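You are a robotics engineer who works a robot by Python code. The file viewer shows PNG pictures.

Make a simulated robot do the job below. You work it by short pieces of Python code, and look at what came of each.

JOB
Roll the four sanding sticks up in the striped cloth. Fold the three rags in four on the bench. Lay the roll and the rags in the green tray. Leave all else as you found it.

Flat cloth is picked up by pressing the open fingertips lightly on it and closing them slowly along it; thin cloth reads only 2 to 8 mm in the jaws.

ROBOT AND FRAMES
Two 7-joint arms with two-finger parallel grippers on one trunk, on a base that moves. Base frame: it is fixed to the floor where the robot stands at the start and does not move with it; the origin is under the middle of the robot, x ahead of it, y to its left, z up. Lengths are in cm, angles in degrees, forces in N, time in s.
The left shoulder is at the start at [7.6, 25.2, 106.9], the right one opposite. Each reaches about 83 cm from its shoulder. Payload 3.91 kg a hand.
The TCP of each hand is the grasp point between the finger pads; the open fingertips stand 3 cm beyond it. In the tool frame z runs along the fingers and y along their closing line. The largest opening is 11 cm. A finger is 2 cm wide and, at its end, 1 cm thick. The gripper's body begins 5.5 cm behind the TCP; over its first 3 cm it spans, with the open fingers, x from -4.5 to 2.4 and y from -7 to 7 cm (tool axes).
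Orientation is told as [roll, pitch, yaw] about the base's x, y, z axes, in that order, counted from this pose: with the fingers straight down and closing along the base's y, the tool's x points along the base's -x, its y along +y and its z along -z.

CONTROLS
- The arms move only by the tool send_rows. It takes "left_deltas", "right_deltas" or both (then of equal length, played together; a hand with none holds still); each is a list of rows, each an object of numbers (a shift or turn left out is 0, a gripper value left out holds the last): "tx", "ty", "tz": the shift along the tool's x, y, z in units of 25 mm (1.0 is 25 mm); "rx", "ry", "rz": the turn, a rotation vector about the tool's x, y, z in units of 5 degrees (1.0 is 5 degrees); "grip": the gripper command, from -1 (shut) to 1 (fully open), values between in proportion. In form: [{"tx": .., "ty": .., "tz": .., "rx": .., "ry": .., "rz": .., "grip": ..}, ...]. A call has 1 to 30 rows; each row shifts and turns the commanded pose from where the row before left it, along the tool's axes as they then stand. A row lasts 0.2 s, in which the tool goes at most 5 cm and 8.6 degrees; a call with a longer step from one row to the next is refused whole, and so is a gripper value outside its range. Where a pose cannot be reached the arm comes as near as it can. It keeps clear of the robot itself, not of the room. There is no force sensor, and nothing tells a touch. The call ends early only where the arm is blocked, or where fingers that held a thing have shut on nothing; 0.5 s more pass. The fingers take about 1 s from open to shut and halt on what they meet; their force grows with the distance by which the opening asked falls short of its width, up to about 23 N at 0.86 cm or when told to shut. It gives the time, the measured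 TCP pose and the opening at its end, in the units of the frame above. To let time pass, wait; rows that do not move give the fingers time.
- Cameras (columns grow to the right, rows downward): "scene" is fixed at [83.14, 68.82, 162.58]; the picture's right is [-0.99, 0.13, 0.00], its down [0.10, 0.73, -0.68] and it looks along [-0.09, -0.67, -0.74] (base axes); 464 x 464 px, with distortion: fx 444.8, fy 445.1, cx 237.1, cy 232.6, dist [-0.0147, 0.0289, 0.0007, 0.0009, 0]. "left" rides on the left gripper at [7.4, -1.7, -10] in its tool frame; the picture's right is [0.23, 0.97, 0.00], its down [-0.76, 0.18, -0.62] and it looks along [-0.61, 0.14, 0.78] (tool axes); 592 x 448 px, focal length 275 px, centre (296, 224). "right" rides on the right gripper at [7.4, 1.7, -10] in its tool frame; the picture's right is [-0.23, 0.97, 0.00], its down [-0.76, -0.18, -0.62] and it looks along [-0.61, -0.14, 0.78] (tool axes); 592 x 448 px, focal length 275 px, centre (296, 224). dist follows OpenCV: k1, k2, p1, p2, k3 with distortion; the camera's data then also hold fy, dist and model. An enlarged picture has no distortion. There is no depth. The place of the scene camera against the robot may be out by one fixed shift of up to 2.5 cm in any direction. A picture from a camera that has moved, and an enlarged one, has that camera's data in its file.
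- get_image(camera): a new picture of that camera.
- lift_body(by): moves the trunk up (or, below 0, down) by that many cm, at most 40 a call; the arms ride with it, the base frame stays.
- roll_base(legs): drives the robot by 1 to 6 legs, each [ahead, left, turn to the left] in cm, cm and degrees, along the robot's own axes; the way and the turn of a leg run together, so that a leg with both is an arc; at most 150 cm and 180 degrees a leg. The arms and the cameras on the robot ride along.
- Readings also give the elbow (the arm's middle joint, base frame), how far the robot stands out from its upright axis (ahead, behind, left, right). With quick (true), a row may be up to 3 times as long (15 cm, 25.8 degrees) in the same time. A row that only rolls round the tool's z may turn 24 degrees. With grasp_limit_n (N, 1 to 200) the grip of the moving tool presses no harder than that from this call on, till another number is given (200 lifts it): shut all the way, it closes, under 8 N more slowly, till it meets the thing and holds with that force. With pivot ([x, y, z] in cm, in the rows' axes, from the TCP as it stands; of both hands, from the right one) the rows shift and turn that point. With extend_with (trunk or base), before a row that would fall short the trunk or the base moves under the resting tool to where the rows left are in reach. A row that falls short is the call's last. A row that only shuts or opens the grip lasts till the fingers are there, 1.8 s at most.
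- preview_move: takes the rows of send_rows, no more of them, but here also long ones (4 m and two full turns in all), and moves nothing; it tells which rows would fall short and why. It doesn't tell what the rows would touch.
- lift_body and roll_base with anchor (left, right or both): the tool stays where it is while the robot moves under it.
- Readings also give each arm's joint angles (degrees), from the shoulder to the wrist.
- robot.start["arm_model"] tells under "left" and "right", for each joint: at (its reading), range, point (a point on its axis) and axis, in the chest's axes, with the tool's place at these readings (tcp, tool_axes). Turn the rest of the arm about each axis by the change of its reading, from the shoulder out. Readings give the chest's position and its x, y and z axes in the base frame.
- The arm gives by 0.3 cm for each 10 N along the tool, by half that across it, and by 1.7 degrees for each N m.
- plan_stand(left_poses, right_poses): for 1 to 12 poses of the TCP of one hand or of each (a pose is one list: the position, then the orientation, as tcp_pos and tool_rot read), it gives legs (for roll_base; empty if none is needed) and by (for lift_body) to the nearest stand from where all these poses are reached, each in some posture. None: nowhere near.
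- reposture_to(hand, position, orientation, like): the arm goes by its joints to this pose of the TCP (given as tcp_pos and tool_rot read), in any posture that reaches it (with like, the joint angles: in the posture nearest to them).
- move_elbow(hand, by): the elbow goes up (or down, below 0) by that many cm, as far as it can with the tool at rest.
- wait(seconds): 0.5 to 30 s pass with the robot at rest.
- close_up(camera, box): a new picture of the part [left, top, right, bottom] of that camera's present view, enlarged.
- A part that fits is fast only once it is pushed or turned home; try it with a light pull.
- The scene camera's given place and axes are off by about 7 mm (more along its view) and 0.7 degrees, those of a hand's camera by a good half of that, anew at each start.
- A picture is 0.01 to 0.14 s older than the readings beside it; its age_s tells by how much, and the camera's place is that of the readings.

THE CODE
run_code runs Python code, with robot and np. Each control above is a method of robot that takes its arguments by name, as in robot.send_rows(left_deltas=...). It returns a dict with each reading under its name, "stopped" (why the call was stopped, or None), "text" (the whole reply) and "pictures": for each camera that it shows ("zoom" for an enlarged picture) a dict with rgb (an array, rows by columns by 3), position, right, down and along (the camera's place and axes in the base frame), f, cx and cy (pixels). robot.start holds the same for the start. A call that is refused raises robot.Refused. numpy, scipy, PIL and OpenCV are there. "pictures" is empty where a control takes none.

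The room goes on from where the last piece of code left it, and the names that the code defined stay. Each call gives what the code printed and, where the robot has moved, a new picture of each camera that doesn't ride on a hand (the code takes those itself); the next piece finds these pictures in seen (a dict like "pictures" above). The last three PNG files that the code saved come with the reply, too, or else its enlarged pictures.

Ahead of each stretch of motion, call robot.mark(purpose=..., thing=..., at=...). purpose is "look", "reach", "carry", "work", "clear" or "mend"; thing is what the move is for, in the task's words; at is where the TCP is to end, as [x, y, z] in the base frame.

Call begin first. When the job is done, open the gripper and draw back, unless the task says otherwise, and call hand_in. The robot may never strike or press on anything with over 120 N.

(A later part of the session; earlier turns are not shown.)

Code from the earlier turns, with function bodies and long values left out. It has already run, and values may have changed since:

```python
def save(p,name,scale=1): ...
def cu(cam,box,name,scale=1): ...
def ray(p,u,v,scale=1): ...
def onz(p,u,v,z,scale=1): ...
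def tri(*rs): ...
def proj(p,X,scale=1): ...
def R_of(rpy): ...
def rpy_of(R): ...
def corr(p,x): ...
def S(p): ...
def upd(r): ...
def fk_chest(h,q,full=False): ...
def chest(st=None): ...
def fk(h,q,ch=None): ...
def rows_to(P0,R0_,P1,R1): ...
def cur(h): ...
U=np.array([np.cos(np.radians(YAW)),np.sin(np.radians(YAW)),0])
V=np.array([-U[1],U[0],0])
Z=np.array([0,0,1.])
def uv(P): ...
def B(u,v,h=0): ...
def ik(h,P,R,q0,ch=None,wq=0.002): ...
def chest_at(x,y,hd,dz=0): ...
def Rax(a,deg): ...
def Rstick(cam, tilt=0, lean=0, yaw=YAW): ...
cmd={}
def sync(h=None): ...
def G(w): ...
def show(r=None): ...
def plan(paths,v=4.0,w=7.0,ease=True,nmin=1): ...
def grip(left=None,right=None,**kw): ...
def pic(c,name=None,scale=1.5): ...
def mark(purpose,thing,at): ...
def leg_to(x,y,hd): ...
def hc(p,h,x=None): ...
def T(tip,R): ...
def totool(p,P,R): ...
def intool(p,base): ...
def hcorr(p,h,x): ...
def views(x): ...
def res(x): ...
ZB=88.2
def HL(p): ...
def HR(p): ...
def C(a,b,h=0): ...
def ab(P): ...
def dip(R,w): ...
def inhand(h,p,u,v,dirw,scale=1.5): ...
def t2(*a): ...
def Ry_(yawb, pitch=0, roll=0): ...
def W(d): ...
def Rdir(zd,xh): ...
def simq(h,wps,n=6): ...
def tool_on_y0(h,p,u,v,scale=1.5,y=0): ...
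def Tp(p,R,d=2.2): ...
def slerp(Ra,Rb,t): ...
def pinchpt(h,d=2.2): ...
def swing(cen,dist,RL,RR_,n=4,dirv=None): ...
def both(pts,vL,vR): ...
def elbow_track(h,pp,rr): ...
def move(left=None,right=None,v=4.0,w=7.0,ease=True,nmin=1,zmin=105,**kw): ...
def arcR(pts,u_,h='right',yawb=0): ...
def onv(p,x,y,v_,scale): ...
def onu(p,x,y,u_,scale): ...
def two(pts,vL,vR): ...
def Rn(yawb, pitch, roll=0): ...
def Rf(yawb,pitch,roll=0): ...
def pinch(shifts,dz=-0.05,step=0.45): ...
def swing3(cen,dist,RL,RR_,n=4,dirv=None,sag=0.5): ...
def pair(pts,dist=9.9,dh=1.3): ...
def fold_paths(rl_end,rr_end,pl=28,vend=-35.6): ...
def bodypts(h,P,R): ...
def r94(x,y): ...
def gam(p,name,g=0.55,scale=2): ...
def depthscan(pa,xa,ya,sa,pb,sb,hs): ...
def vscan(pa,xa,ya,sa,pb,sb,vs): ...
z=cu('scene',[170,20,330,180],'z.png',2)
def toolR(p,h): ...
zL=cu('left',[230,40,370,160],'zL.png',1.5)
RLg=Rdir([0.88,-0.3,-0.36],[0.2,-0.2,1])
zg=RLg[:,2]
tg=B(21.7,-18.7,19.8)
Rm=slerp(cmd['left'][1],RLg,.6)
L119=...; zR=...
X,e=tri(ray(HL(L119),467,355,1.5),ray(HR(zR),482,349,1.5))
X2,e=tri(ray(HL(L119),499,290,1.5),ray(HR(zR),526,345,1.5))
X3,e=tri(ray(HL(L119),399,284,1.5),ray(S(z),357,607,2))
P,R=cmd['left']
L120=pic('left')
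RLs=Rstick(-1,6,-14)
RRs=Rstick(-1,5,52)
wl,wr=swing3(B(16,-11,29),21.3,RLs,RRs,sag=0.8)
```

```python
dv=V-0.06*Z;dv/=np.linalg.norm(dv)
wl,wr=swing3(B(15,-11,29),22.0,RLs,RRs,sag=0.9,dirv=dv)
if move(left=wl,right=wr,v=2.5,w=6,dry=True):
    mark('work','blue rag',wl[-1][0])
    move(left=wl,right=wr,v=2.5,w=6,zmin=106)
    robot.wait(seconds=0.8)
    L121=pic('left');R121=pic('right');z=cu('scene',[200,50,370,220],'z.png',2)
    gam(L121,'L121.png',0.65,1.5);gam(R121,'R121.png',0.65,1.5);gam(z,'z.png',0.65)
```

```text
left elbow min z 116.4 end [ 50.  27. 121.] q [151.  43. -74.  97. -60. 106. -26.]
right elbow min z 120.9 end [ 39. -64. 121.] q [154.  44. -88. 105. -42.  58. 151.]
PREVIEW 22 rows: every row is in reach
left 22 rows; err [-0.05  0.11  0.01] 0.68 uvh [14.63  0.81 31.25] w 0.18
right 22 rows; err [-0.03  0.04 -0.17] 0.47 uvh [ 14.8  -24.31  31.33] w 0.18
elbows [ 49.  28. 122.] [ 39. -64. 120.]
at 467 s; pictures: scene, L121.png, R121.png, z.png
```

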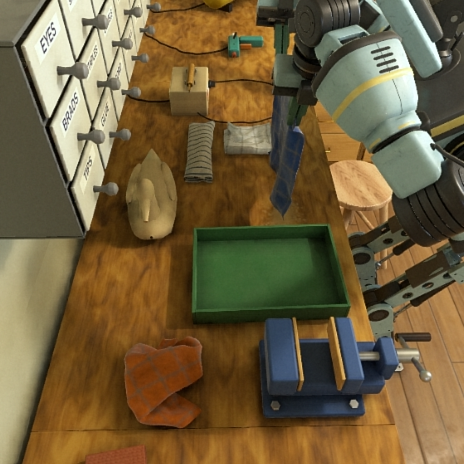

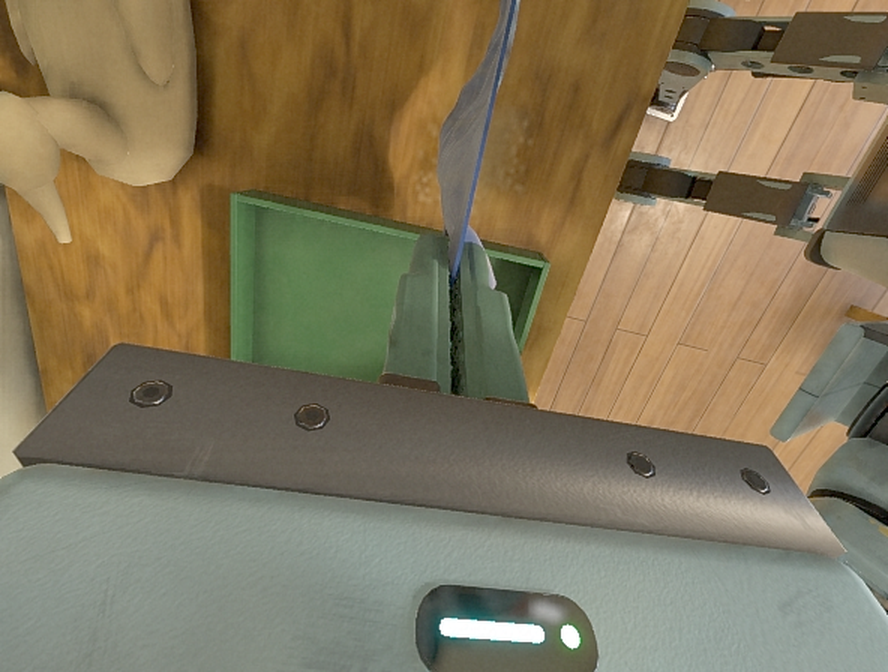

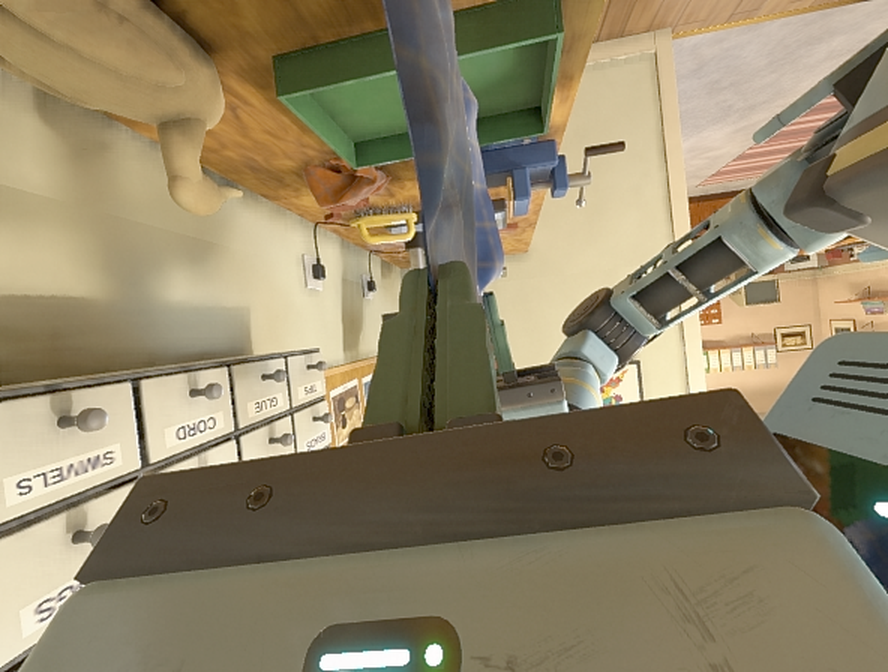

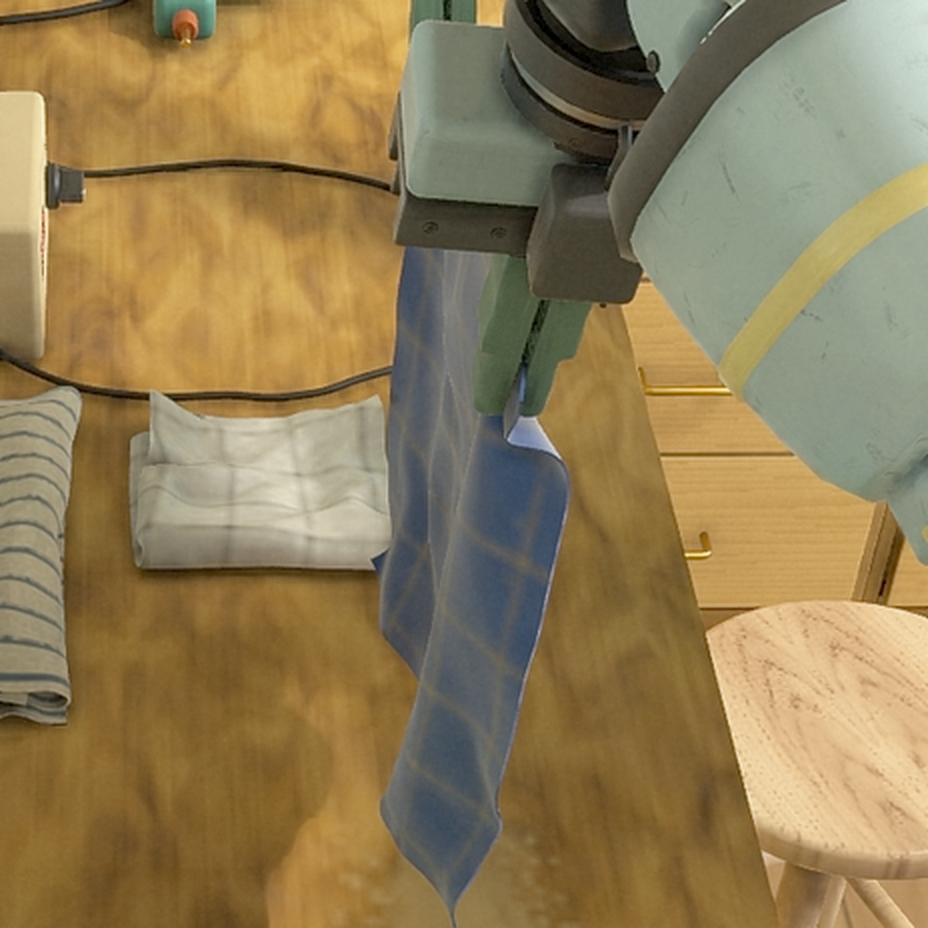

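```python
RLs2=Rstick(-1,6,-10);RRs2=Rax(Rstick(-1,0,46)[:,2],-15)@Rstick(-1,3,46)
print([round(RRs2[:,0]@k,2) for k in(U,V,Z)])
RRs2=Rstick(-1,3,48)
pts=[((12.5,-11.3,25.6),RLs,RRs),((14,-11.3,23.4),RLs,RRs),((19.5,-11.3,19.8),RLs,RRs),((26,-11.3,15),RLs2,RRs2),((31.3,-11.3,12.2),RLs2,RRs2)]
a=pair(pts,22.0,1.3)
if move(**a,v=2.0,dry=True):
    mark('work','blue rag',a['left'][-1][0])
    move(**a,v=2.0,zmin=102)
    L122=pic('left');R122=pic('right');z=cu('scene',[200,120,330,250],'z.png',2)
    gam(L122,'L122.png',0.65,1.5);gam(R122,'R122.png',0.65,1.5);gam(z,'z.png',0.65)
```

```text
[np.float64(0.3), np.float64(-0.66), np.float64(-0.69)]
left elbow min z 114.9 end [ 55.  22. 115.] q [137.  33. -90.  77. -76.  90. -46.]
right elbow min z 112.6 end [ 47. -59. 113.] q [132.  32. -92.  76. -47.  61. 126.]
PREVIEW 16 rows: every row is in reach
left 16 rows; err [-0.05  0.06 -0.12] 0.65 uvh [30.93  0.28 14.37] w 0.18
right 16 rows; err [-0.09  0.08 -0.19] 0.41 uvh [ 31.1  -24.46  14.66] w 0.18
elbows [ 55.  22. 115.] [ 47. -59. 112.]
at 471 s; pictures: scene, L122.png, R122.png, z.png
```

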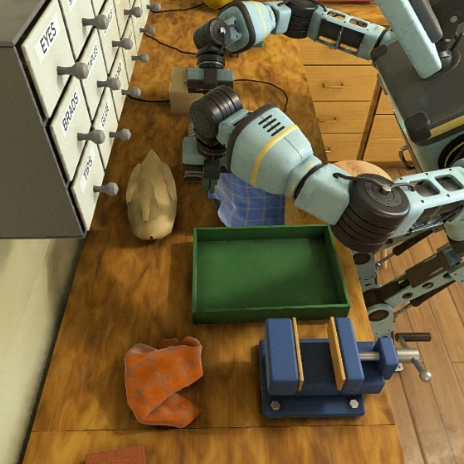

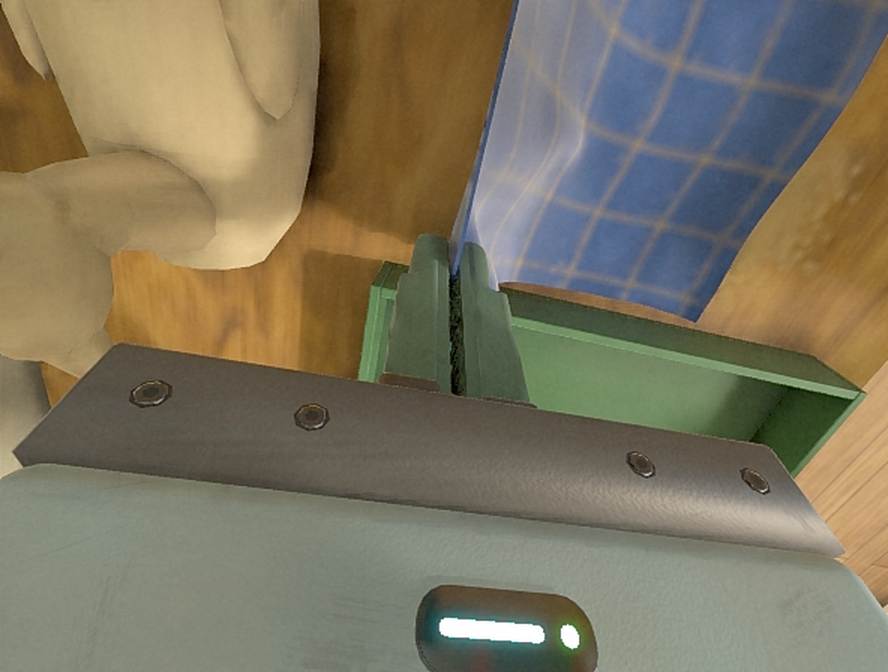

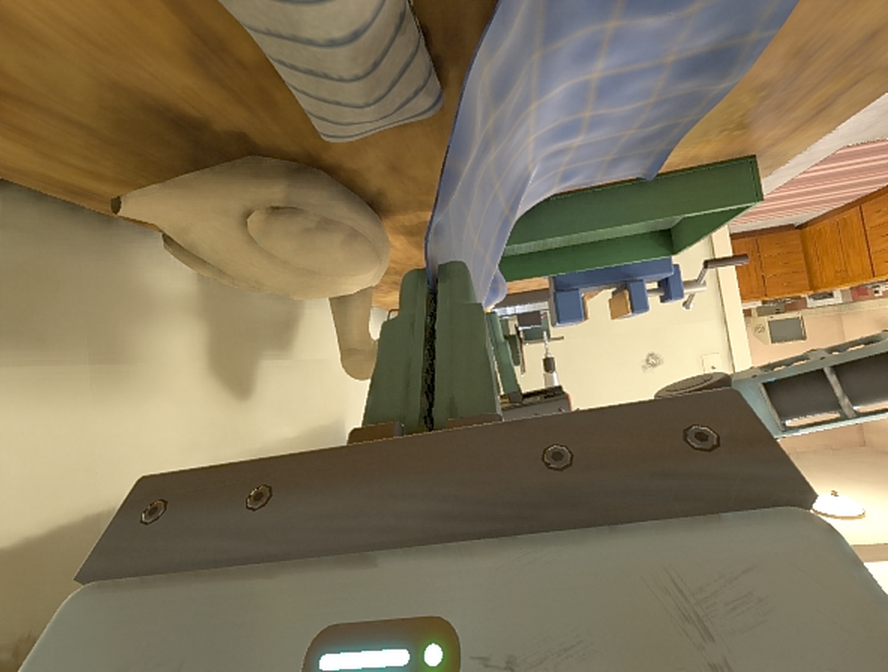

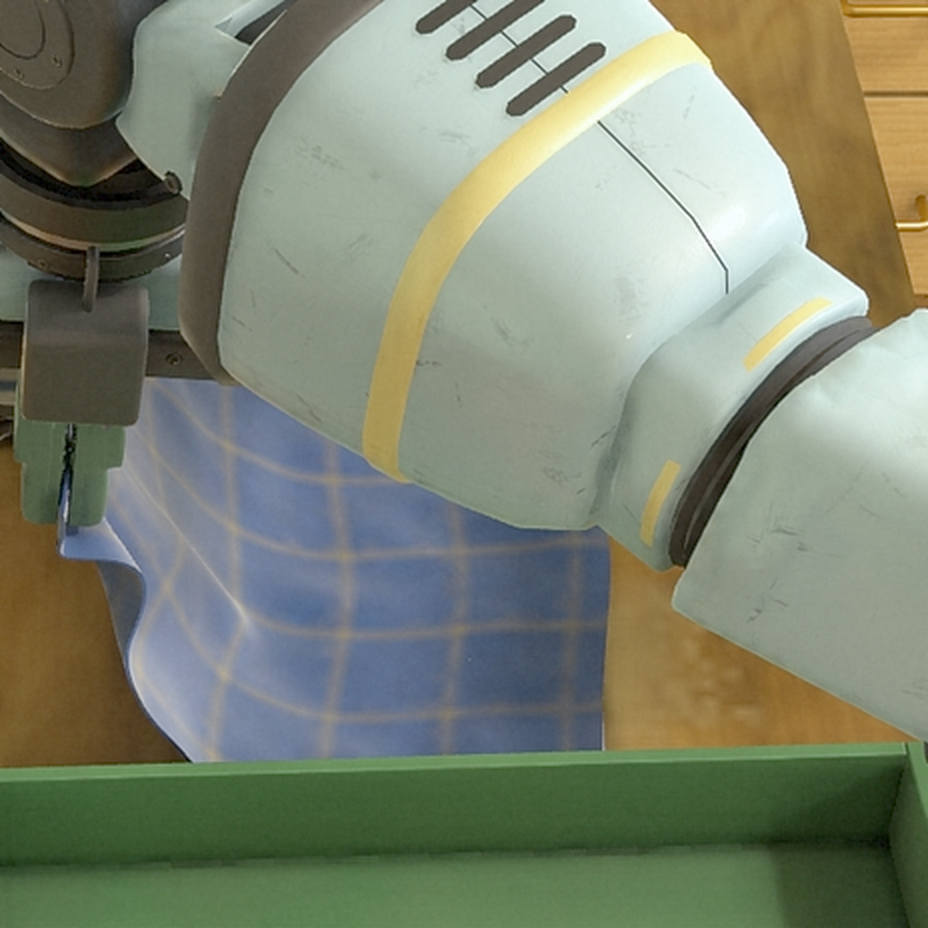

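```python
print('corner',t2(ray(HL(L122),695,321,1.5),ray(HR(R122),648,181,1.5)))
for px in [(695,321),(600,295),(520,283),(740,250),(800,165),(886,40)]: print('L',px,uv(onz(HL(L122),*px,ZB+0.2,1.5)))
for px in [(700,120),(750,60),(797,0)]: print('R',px,uv(onz(HR(R122),*px,ZB+0.2,1.5)))
for px in [(604,745),(609,540)]: print('S',px,uv(onz(S(z),*px,ZB+0.2,2)))
for px in [(816,356),(600,303)]: print('tray foot',uv(onz(HL(L122),*px,ZB,1.5)))
```

```text
corner (array([14.48,  2.91,  0.92]), [0.18, 0.18])
L (695, 321) [14.2   3.12  0.2 ]
L (600, 295) [20.82  2.96  0.2 ]
L (520, 283) [26.02  3.46  0.2 ]
L (740, 250) [13.99 -1.8   0.2 ]
L (800, 165) [13.47 -6.8   0.2 ]
L (886, 40) [ 12.97 -12.65   0.2 ]
R (700, 120) [13.21 -5.35  0.2 ]
R (750, 60) [ 13.12 -11.5    0.2 ]
R (797, 0) [ 13.22 -15.62   0.2 ]
S (604, 745) [13.95 -0.3   0.2 ]
S (609, 540) [ 12.81 -10.07   0.2 ]
tray foot [5.11 3.53 0.  ]
tray foot [20.51  3.54  0.  ]
at 471 s; pictures: none, as the robot has not moved
```

```python
RLe=Rstick(-1,-3,-4);RRe=Ry_(180,5,36)
ts=[0.25,0.55,0.85,1]
pl=[(27,0.1,11.0),(22.5,0.5,8.0),(18.9,0.7,4.3),(16.6,0.7,1.5)];pr=[(26.3,-21.7,12.4),(21,-21.2,9.2),(16.7,-20.9,5.2),(13.9,-20.8,2.0)]
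wl=[(T(B(*p),slerp(RLs2,RLe,t)),slerp(RLs2,RLe,t)) for p,t in zip(pl,ts)]
wr=[(T(B(*p),slerp(RRs2,RRe,t)),slerp(RRs2,RRe,t)) for p,t in zip(pr,ts)]
print([bodypts('right',*w_)[:,2].min().round(1) for w_ in wr])
if move(left=wl,right=wr,v=1.7,dry=True):
    mark('work','blue rag',wl[-1][0])
    move(left=wl,right=wr,v=1.7,zmin=102)
    L123=pic('left');R123=pic('right');z=cu('scene',[200,120,330,250],'z.png',2)
    gam(L123,'L123.png',0.65,1.5);gam(R123,'R123.png',0.65,1.5);gam(z,'z.png',0.65)
```

```text
[np.float64(13.0), np.float64(11.0), np.float64(7.5), np.float64(4.4)]
left elbow min z 111.3 end [ 52.  28. 111.] q [132.  46. -95. 111. -78.  87. -26.]
right elbow min z 109.9 end [ 44. -64. 110.] q [128.  42. -96. 122. -85.  50.  78.]
PREVIEW 16 rows: every row is in reach
left 16 rows; err [-0.14  0.02 -0.04] 0.64 uvh [16.61  0.92  4.45] w 0.18
right 16 rows; err [-0.1  -0.02 -0.12] 0.22 uvh [ 13.59 -22.6    4.3 ] w 0.18
elbows [ 52.  28. 111.] [ 44. -64. 110.]
at 475 s; pictures: scene, L123.png, R123.png, z.png
```

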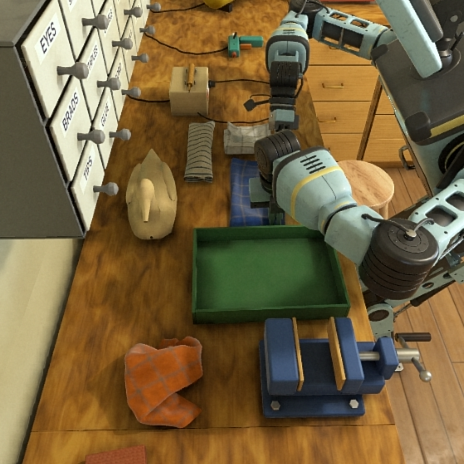

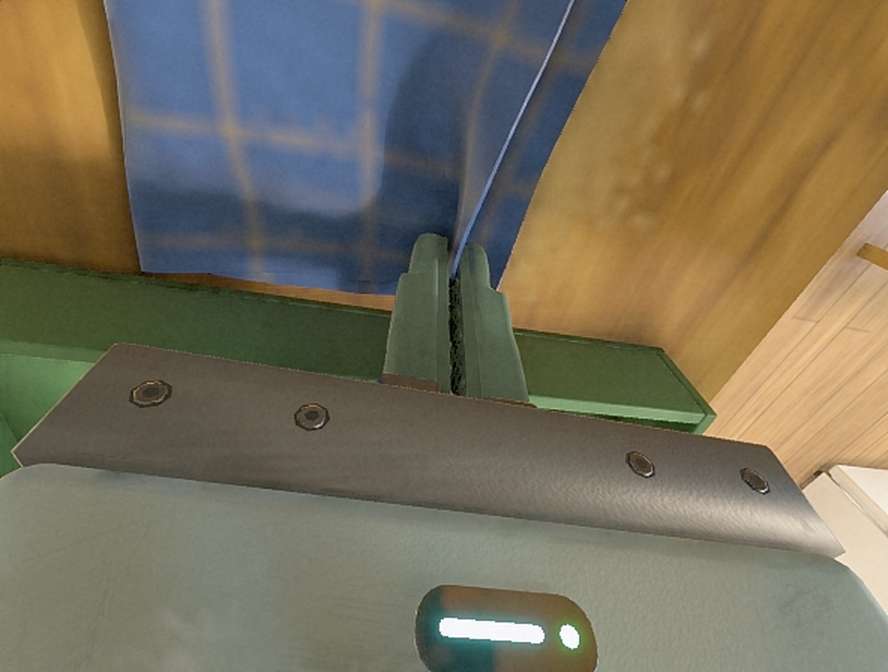

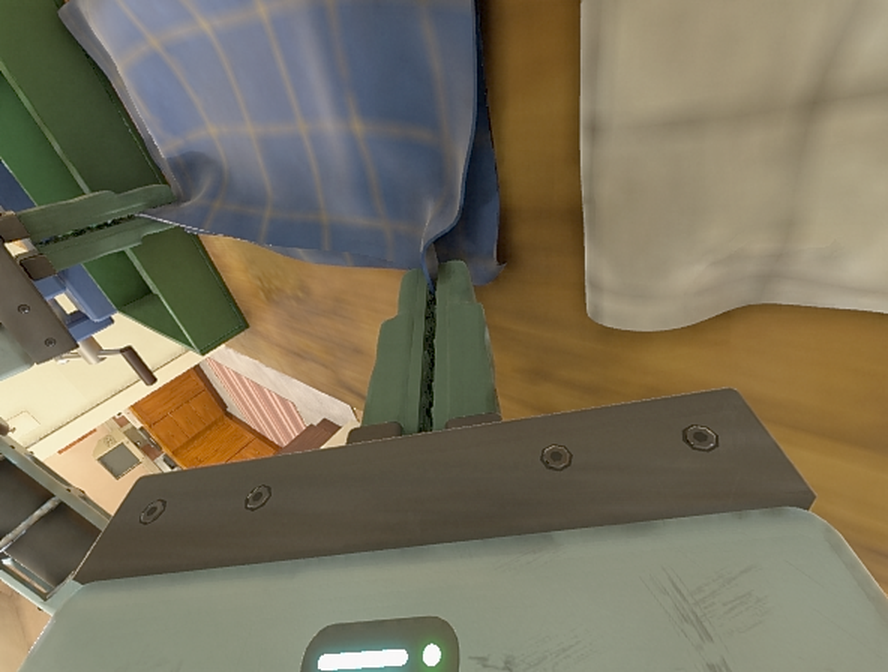

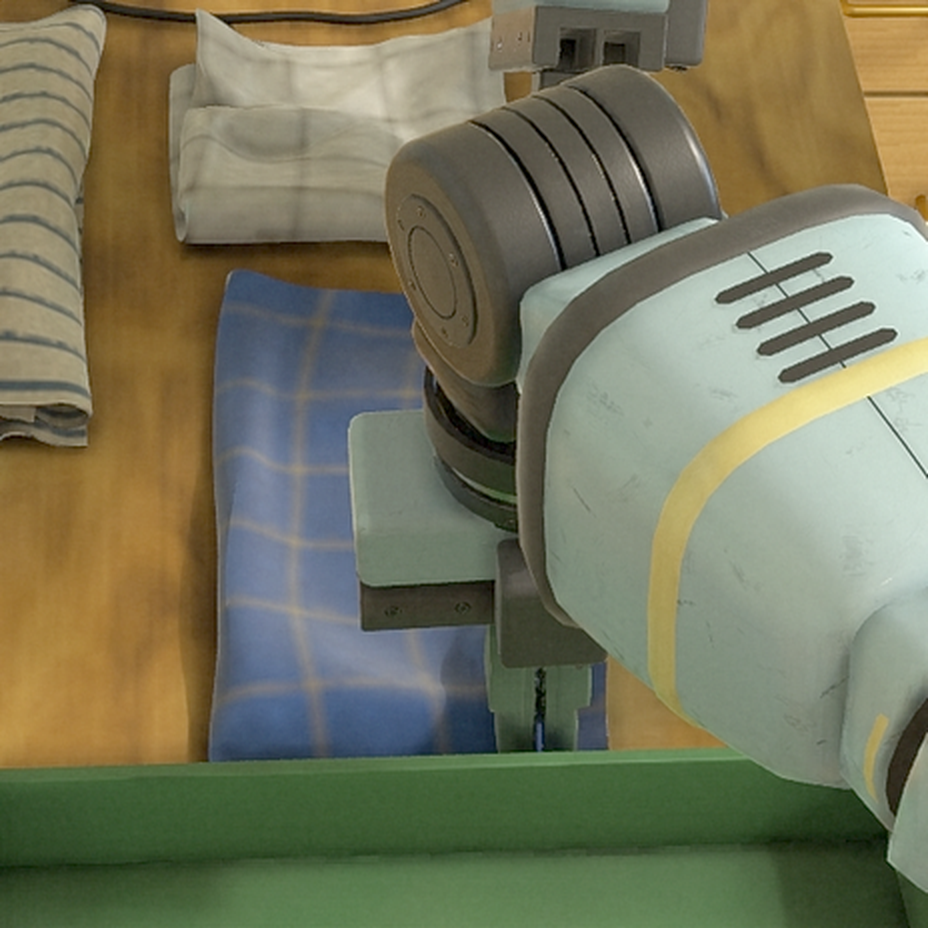

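```python
for px in [(505,267),(497,220),(488,100),(480,0),(475,285),(400,268),(300,258)]: print('R',px,uv(onz(HR(R123),*px,ZB+0.2,1.5)))
for px in [(460,210),(472,120),(474,0)]: print('Rtop',px,uv(onz(HR(R123),*px,ZB+1.0,1.5)))
for px in [(232,272),(216,350),(217,600),(210,755),(320,288),(400,295)]: print('S',px,uv(onz(S(z),*px,ZB+0.6,2)))
for px in [(142,271),(390,295),(500,285),(560,135),(627,0)]: print('L',px,uv(onz(HL(L123),*px,ZB+0.4,1.5)))
print('grey',uv(onz(HR(R123),582,120,ZB+0.8,1.5)))
```

```text
R (505, 267) [ 14.14 -22.78   0.2 ]
R (497, 220) [ 15.9  -22.67   0.2 ]
R (488, 100) [ 19.49 -22.83   0.2 ]
R (480, 0) [ 21.75 -22.92   0.2 ]
R (475, 285) [ 13.15 -21.29   0.2 ]
R (400, 268) [ 13.33 -17.25   0.2 ]
R (300, 258) [12.83 -9.19  0.2 ]
Rtop (460, 210) [ 16.5 -21.8   1. ]
Rtop (472, 120) [ 19.14 -22.75   1.  ]
Rtop (474, 0) [ 21.73 -23.26   1.  ]
S (232, 272) [ 25.61 -24.57   0.6 ]
S (216, 350) [ 26.29 -20.02   0.6 ]
S (217, 600) [26.47 -6.88  0.6 ]
S (210, 755) [26.81  0.31  0.6 ]
S (320, 288) [ 22.34 -23.57   0.6 ]
S (400, 295) [ 19.37 -23.12   0.6 ]
L (142, 271) [27.01  3.66  0.4 ]
L (390, 295) [18.08  2.95  0.4 ]
L (500, 285) [13.88  1.68  0.4 ]
L (560, 135) [13.63 -3.94  0.4 ]
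L (627, 0) [13.1  -7.58  0.4 ]
grey [ 18.87 -25.85   0.8 ]
at 475 s; pictures: none, as the robot has not moved
```

```python
RLe2=Rstick(-1,6,-3);zr=RRe[:,2]
t0=B(13.9,-20.7,1.5)
wl=[(T(B(16.5,0.7,0.9),RLe2),RLe2,0),(T(B(15.7,0.7,0.9),RLe2),RLe2,1.6),(T(B(14.6,0.6,1.1),RLe2),RLe2,3.6),(T(B(13.8,0.3,4.5),RLe2),RLe2,3.8)]
wr=[(T(t0,RRe),RRe,0),(T(t0+0.4*Z,RRe),RRe,1.5),(T(t0+0.4*Z-2*zr,RRe),RRe,2.0),(T(t0+0.5*Z-4.3*zr,RRe),RRe,2.4)]
RNb=Ry_(180,27,5);RFb=Ry_(180,-11,5)
Rm=slerp(RLe2,RFb,.6)
wl2=[(T(B(21,-7,8),Rm),Rm,3.8),(T(B(25,-17,6.5),RFb),RFb,3.8),(T(B(24.4,-22.6,3.2),RFb),RFb,3.8)]
Rq=slerp(RRe,RNb,.6)
wr2=[(T(B(14.2,-23,5.5),Rq),Rq,3.4),(T(B(15,-22,4.5),RNb),RNb,3.9),(T(B(15.3,-21.5,3.4),RNb),RNb,3.9)]
if move(left=wl+wl2,right=wr+wr2,v=2.5,dry=True):
    mark('clear','blue rag',wl[-1][0])
    move(left=wl,right=wr,v=1.0,zmin=102)
    mark('reach','blue rag',wl2[-1][0])
    move(left=wl2,right=wr2,v=3,zmin=102)
    L124=pic('left');R124=pic('right');z=cu('scene',[200,120,330,250],'z.png',2)
    gam(L124,'L124.png',0.65,1.5);gam(R124,'R124.png',0.65,1.5);gam(z,'z.png',0.65)
```

```text
left elbow min z 111.1 end [ 56.  -2. 113.] q [ 133.   -8. -100.   50.  -68.   99.   56.]
right elbow min z 109.7 end [ 48. -54. 119.] q [ 144.   22. -104.  125. -104.   75.  106.]
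PREVIEW 22 rows: every row is in reach
left 10 rows; err [-0.15  0.05  0.01] 0.43 uvh [13.33  0.49  7.49] w 3.66
right 10 rows; err [-0.03  0.03 -0.17] 0.22 uvh [ 13.35 -24.96   7.71] w 2.33
elbows [ 51.  30. 113.] [ 42. -65. 111.]
left 18 rows; err [-0.01  0.01  0.12] 0.68 uvh [ 24.96 -22.85   6.25] w 3.66
right 18 rows; err [-0.11 -0.02 -0.15] 0.35 uvh [ 13.84 -21.79   5.91] w 3.85
elbows [ 56.  -2. 113.] [ 48. -54. 119.]
at 482 s; pictures: scene, L124.png, R124.png, z.png
```

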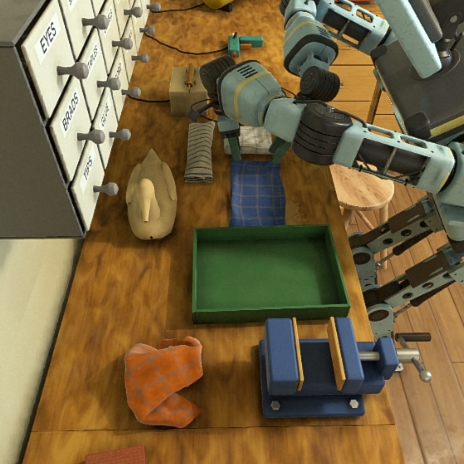

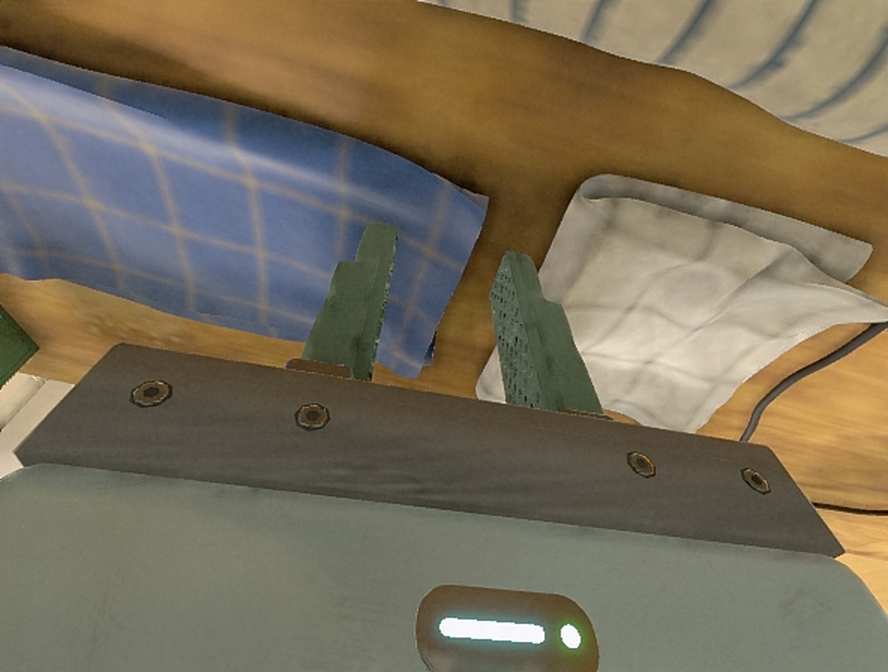

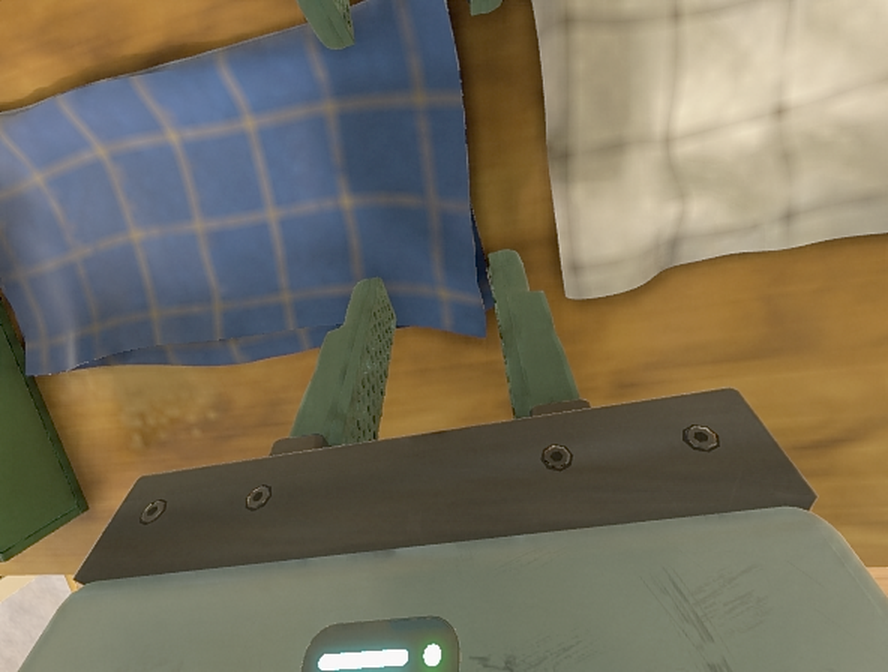

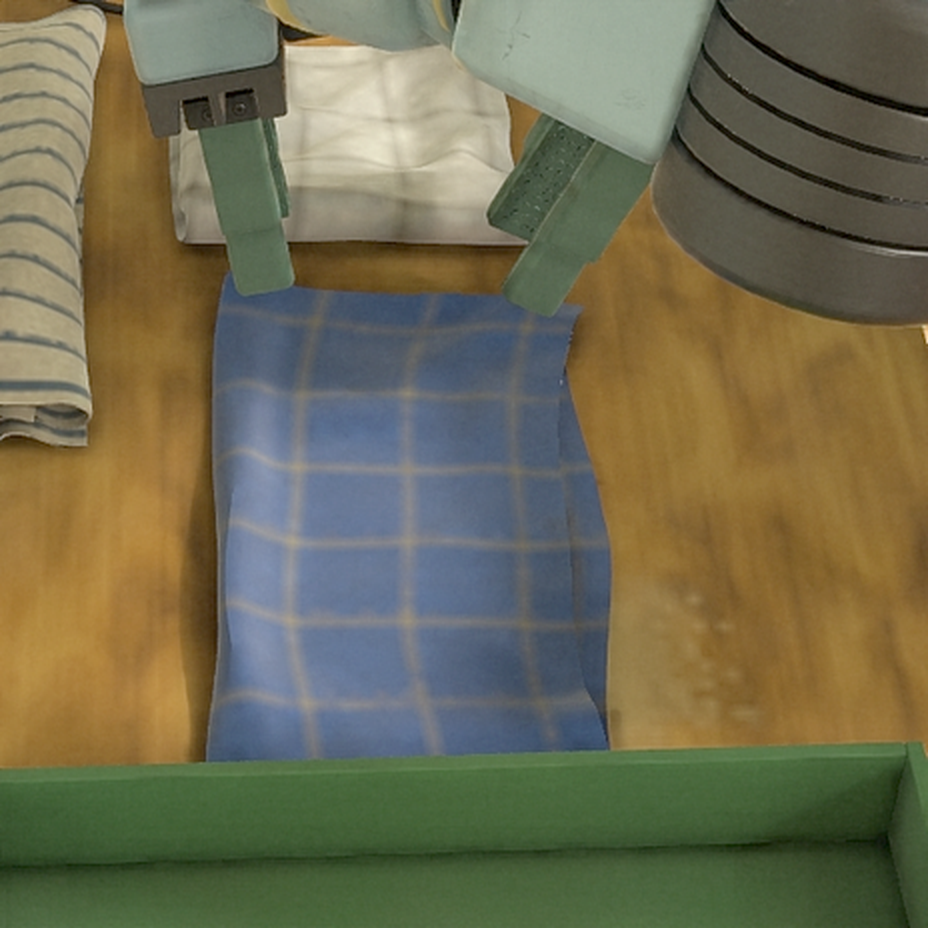

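```python
print('openTop',t2(ray(HR(R124),486,338,1.5),ray(S(z),582,307,2),ray(HL(L124),417,379,1.5)))
for px in [(493,305),(487,250),(475,210),(465,120),(455,40),(400,327)]: print('R',px,uv(onz(HR(R124),*px,ZB+0.3,1.5)))
print('closed',t2(ray(HL(L124),488,197,1.5),ray(S(z),232,272,2)))
for px in [(470,260),(455,295),(430,172),(380,147)]: print('L',px,uv(onz(HL(L124),*px,ZB+0.4,1.5)))
for px in [(582,182),(555,245)]: print('grey',px,uv(onz(HL(L124),*px,ZB+0.6,1.5)))
print('leftend',uv(onz(HR(R124),27,374,ZB+0.5,1.5)))
zR=cu('right',[280,130,380,240],'zR.png',1.5);gam(zR,'zR.png',0.55,1.5)
```

```text
openTop (array([ 12.52, -22.81,   0.31]), [0.09, 0.09, 0.15])
R (493, 305) [ 13.92 -23.24   0.3 ]
R (487, 250) [ 16.28 -23.33   0.3 ]
R (475, 210) [ 17.97 -23.07   0.3 ]
R (465, 120) [ 21.44 -23.21   0.3 ]
R (455, 40) [ 24.3  -23.27   0.3 ]
R (400, 327) [ 13.51 -18.89   0.3 ]
closed (array([ 25.78, -23.54,   1.27]), [0.18, 0.18])
L (470, 260) [ 22.38 -23.68   0.4 ]
L (455, 295) [ 20.15 -23.54   0.4 ]
L (430, 172) [ 25.85 -21.23   0.4 ]
L (380, 147) [ 26.27 -19.32   0.4 ]
grey (582, 182) [ 27.08 -26.54   0.6 ]
grey (555, 245) [ 24.32 -26.74   0.6 ]
leftend [13.74  3.61  0.5 ]
at 482 s; pictures: zR.png
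```

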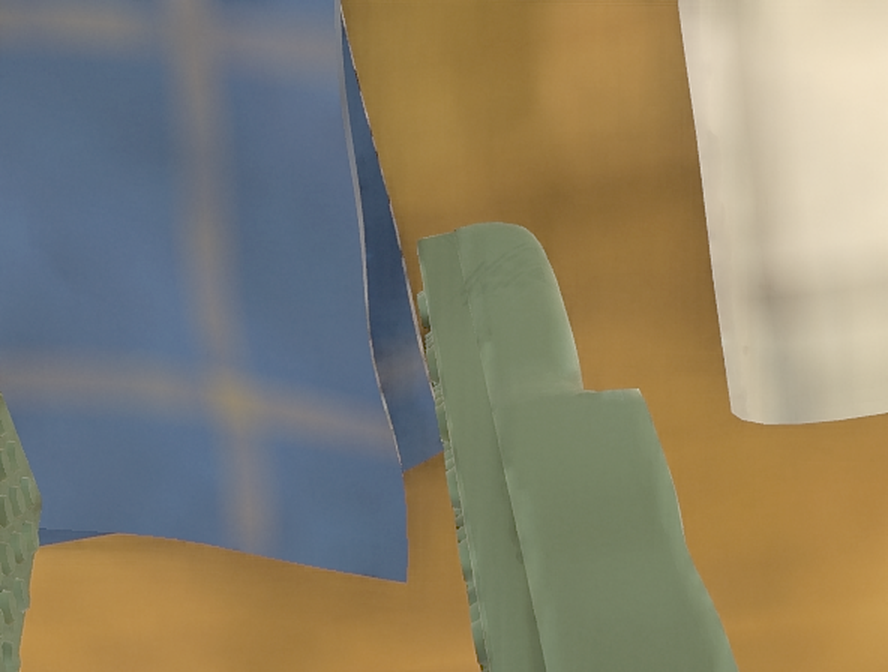

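```python
mark('reach','blue rag',T(B(24.5,-22.25,0.13),RFb))
move(left=[(T(B(24.5,-22.25,0.12),RFb),RFb,3.8)],right=[(T(B(15.9,-21.9,0.5),RNb),RNb,3.9)],v=0.9,zmin=102)
zR=cu('right',[220,120,380,260],'zR.png',1.5);gam(zR,'zR.png',0.6,1.5)
zL=cu('left',[220,100,380,240],'zL.png',1.5);gam(zL,'zL.png',0.6,1.5)
```

```text
left 6 rows; err [-0.07  0.03  0.25] 0.73 uvh [ 25.   -22.49   3.3 ] w 3.66
right 6 rows; err [-0.2   0.11  0.22] 0.2 uvh [ 14.33 -22.08   3.38] w 3.81
elbows [ 56.  -1. 112.] [ 49. -54. 118.]
at 483 s; pictures: scene, zR.png, zL.png
```

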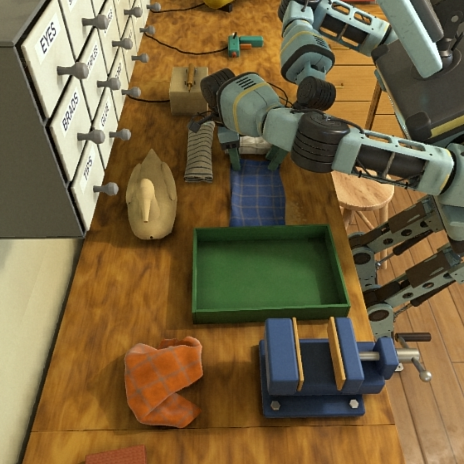

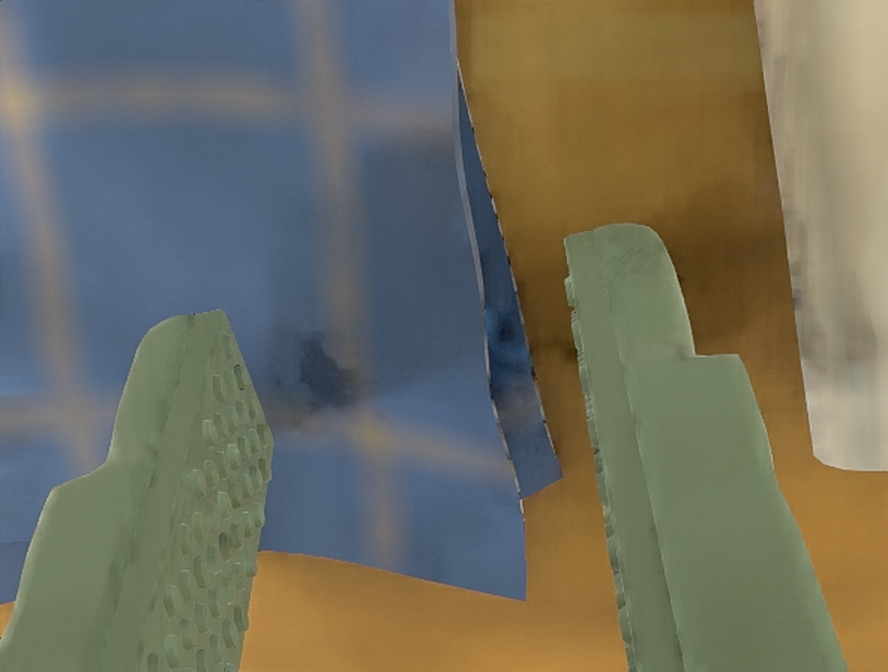

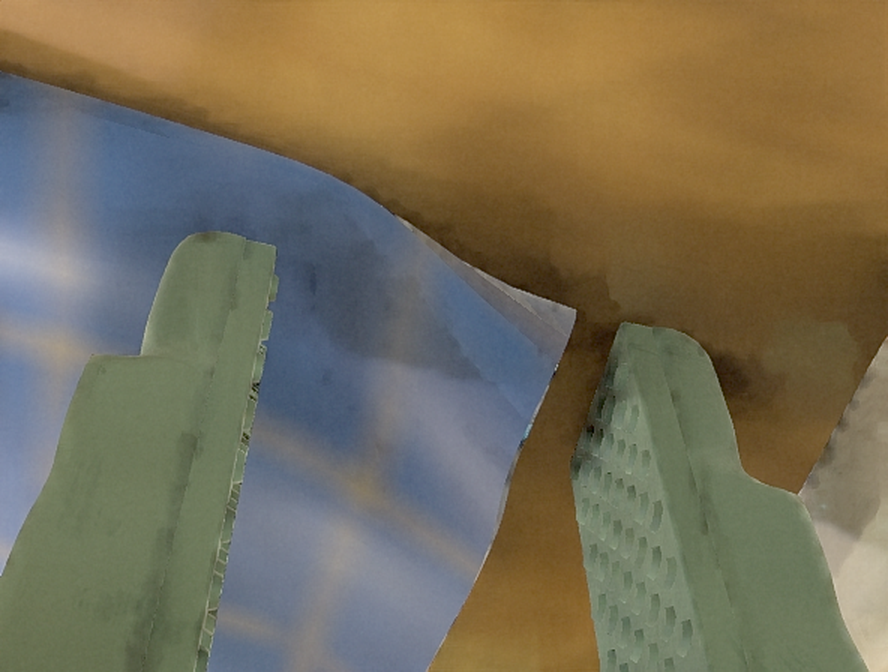

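```python
pinch({'left':1.7*V,'right':1.75*V},dz=0.0)
zR=cu('right',[200,80,400,260],'zR.png',1.5);gam(zR,'zR.png',0.6,1.5)
zL=cu('left',[200,90,400,270],'zL.png',1.5);gam(zL,'zL.png',0.6,1.5)
```

```text
left err [-0.08  0.07  0.17] w 0.41 None
right err [-0.11  0.01  0.24] w 0.59 None
at 485 s; pictures: scene, zR.png, zL.png
```

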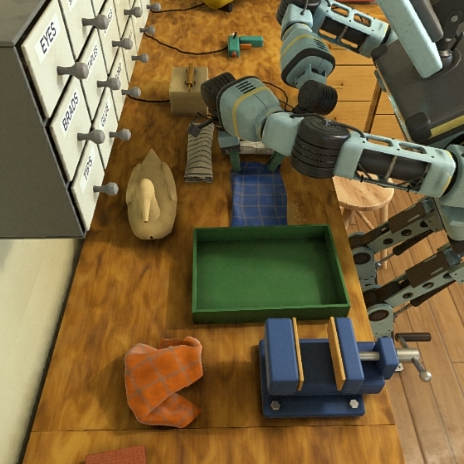

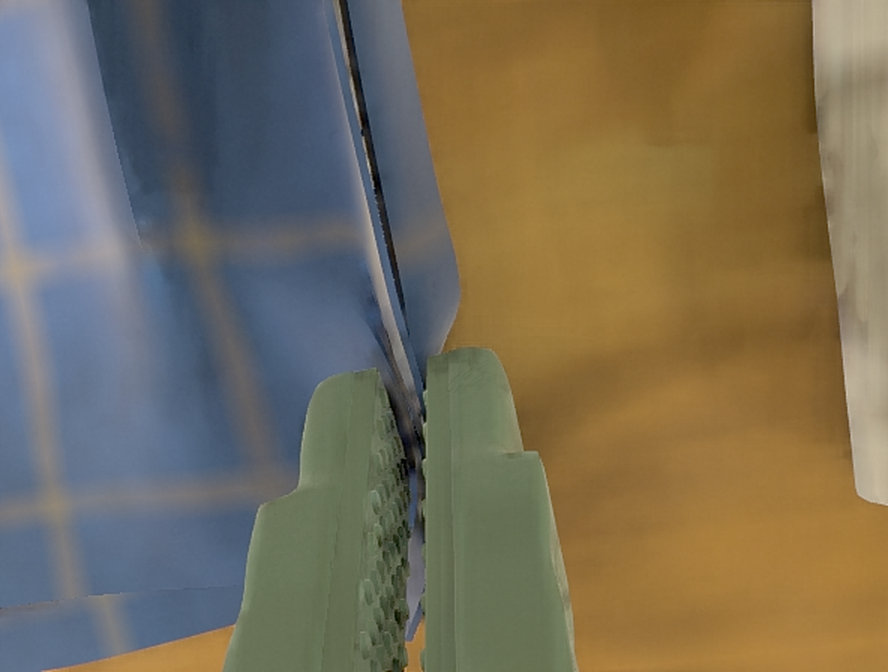

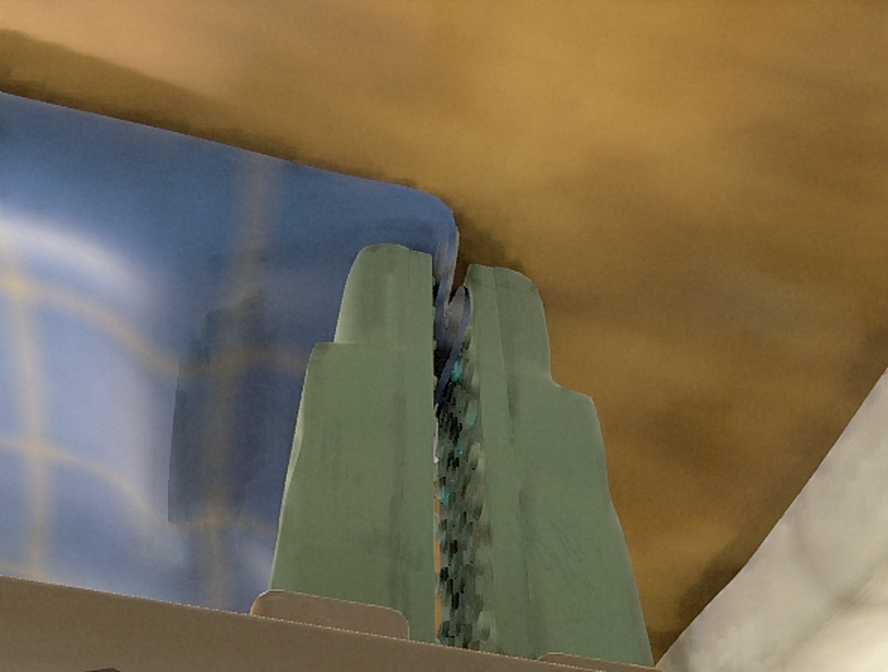

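```python
arc=[(-22.4,1.5),(-20.5,5.3),(-16.3,8.2),(-11.8,9),(-7.3,7.3),(-3.9,4.4)];ts=np.linspace(0,1,7)[:-1]/(5/6)*0.85
def blue_pose(v_,h_,t):
    RR_=Ry_(180,27-4*t,5+4*t);RL=Ry_(180,-11,5-19*t)
    return (T(B(24.5+0.8*t,v_-0.3*(1-t),h_),RL),RL),(T(B(15.9+0.65*t,v_,h_+0.3),RR_),RR_)
P_=[blue_pose(v_,h_,t) for (v_,h_),t in zip(arc,ts)];wl=[p[0] for p in P_];wr=[p[1] for p in P_]
e=blue_pose(-2.0,1.8,1)
print(bodypts('left',*e[0]).max(0))
if move(left=wl+[e[0]],right=wr+[e[1]],v=1.8,dry=True):
    mark('work','blue rag',wl[-1][0])
    move(left=wl,right=wr,v=1.7,zmin=102)
    L125=pic('left');R125=pic('right');z=cu('scene',[200,120,330,250],'z.png',2)
    gam(L125,'L125.png',0.65,1.5);gam(R125,'R125.png',0.65,1.5);gam(z,'z.png',0.65)
```

```text
[37.91  8.06 18.85]
left elbow min z 110.9 end [ 55.  22. 111.] q [130.  34. -96.  81. -66.  87.  46.]
right elbow min z 116.4 end [ 51. -36. 116.] q [ 139.   -8. -101.   91.  -97.   71.  101.]
PREVIEW 19 rows: every row is in reach
left 18 rows; err [-0.07  0.06  0.02] 0.4 uvh [25.66 -3.31  7.31] w 0.41
right 18 rows; err [-0.1   0.03 -0.17] 0.14 uvh [15.16 -4.32  7.25] w 0.33
elbows [ 56.  20. 113.] [ 51. -38. 118.]
at 489 s; pictures: scene, L125.png, R125.png, z.png
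```

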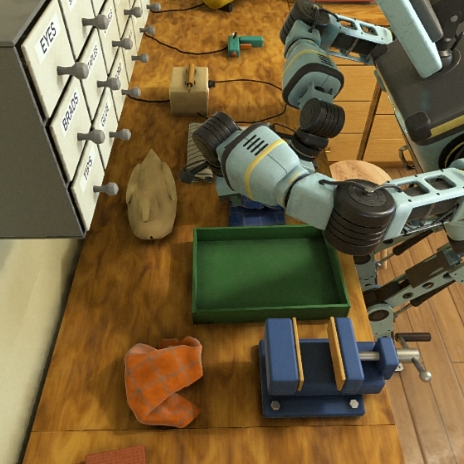

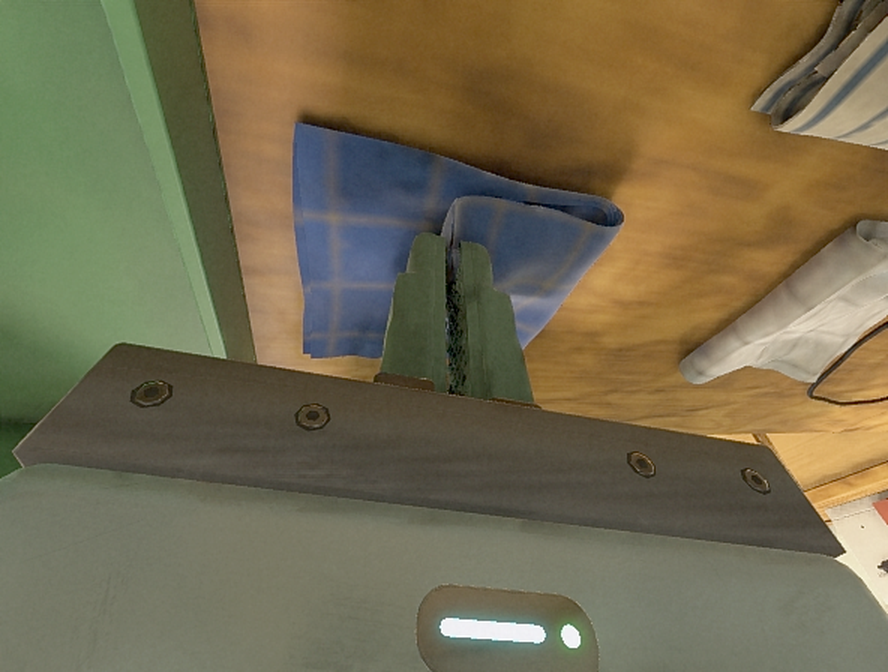

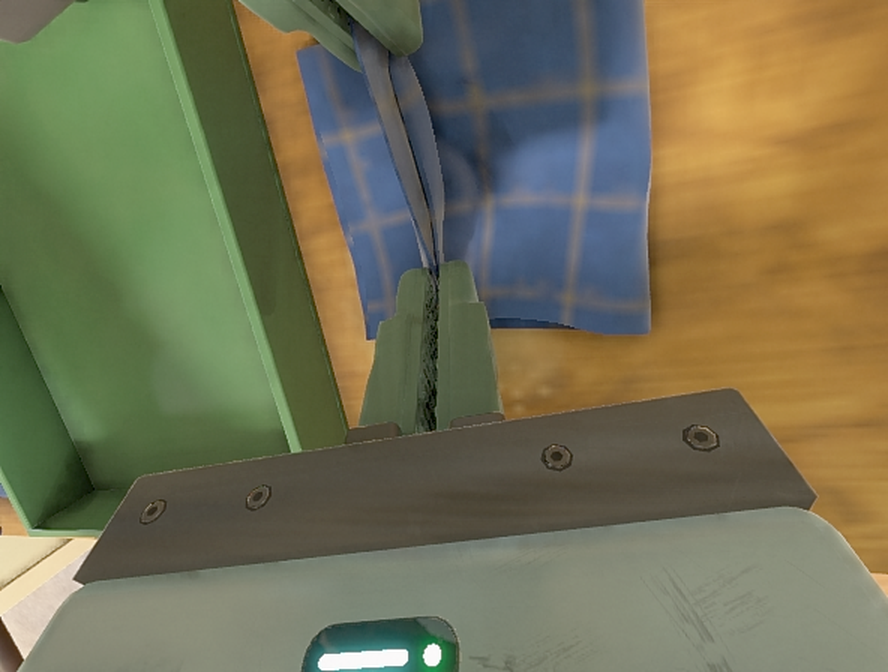

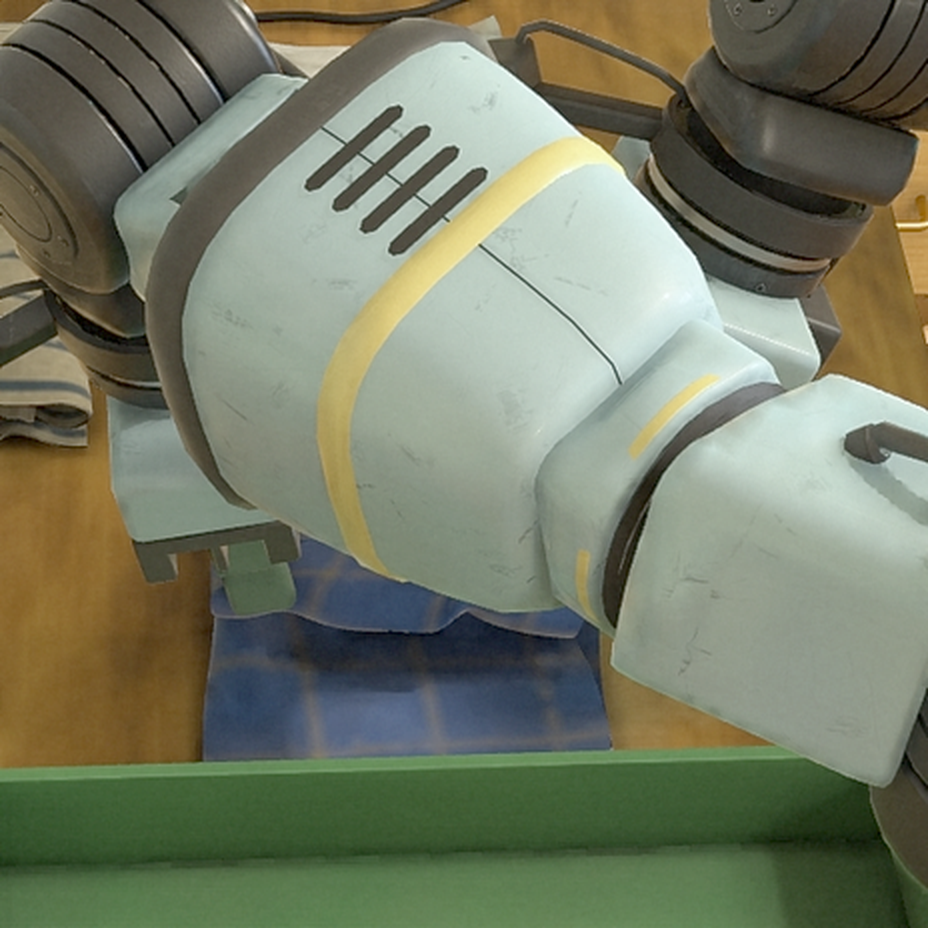

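```python
print('far',t2(ray(HL(L125),297,123,1.5),ray(HR(R125),297,49,1.5)),'near',t2(ray(HL(L125),303,353,1.5),ray(HR(R125),367,340,1.5)))
print('fold',uv(onz(HL(L125),623,218,ZB+0.9,1.5)),uv(onz(HR(R125),650,333,ZB+0.9,1.5)))
print(uv(pinchpt('left',3)),uv(pinchpt('right',3)))
```

```text
far (array([26.92,  1.5 ,  0.49]), [0.16, 0.16]) near (array([13.71,  1.18,  0.46]), [0.12, 0.12])
fold [ 25.7  -12.64   0.9 ] [ 12.94 -11.82   0.9 ]
[25.18 -3.94  4.4 ] [16.45 -3.9   4.7 ]
at 489 s; pictures: none, as the robot has not moved
```

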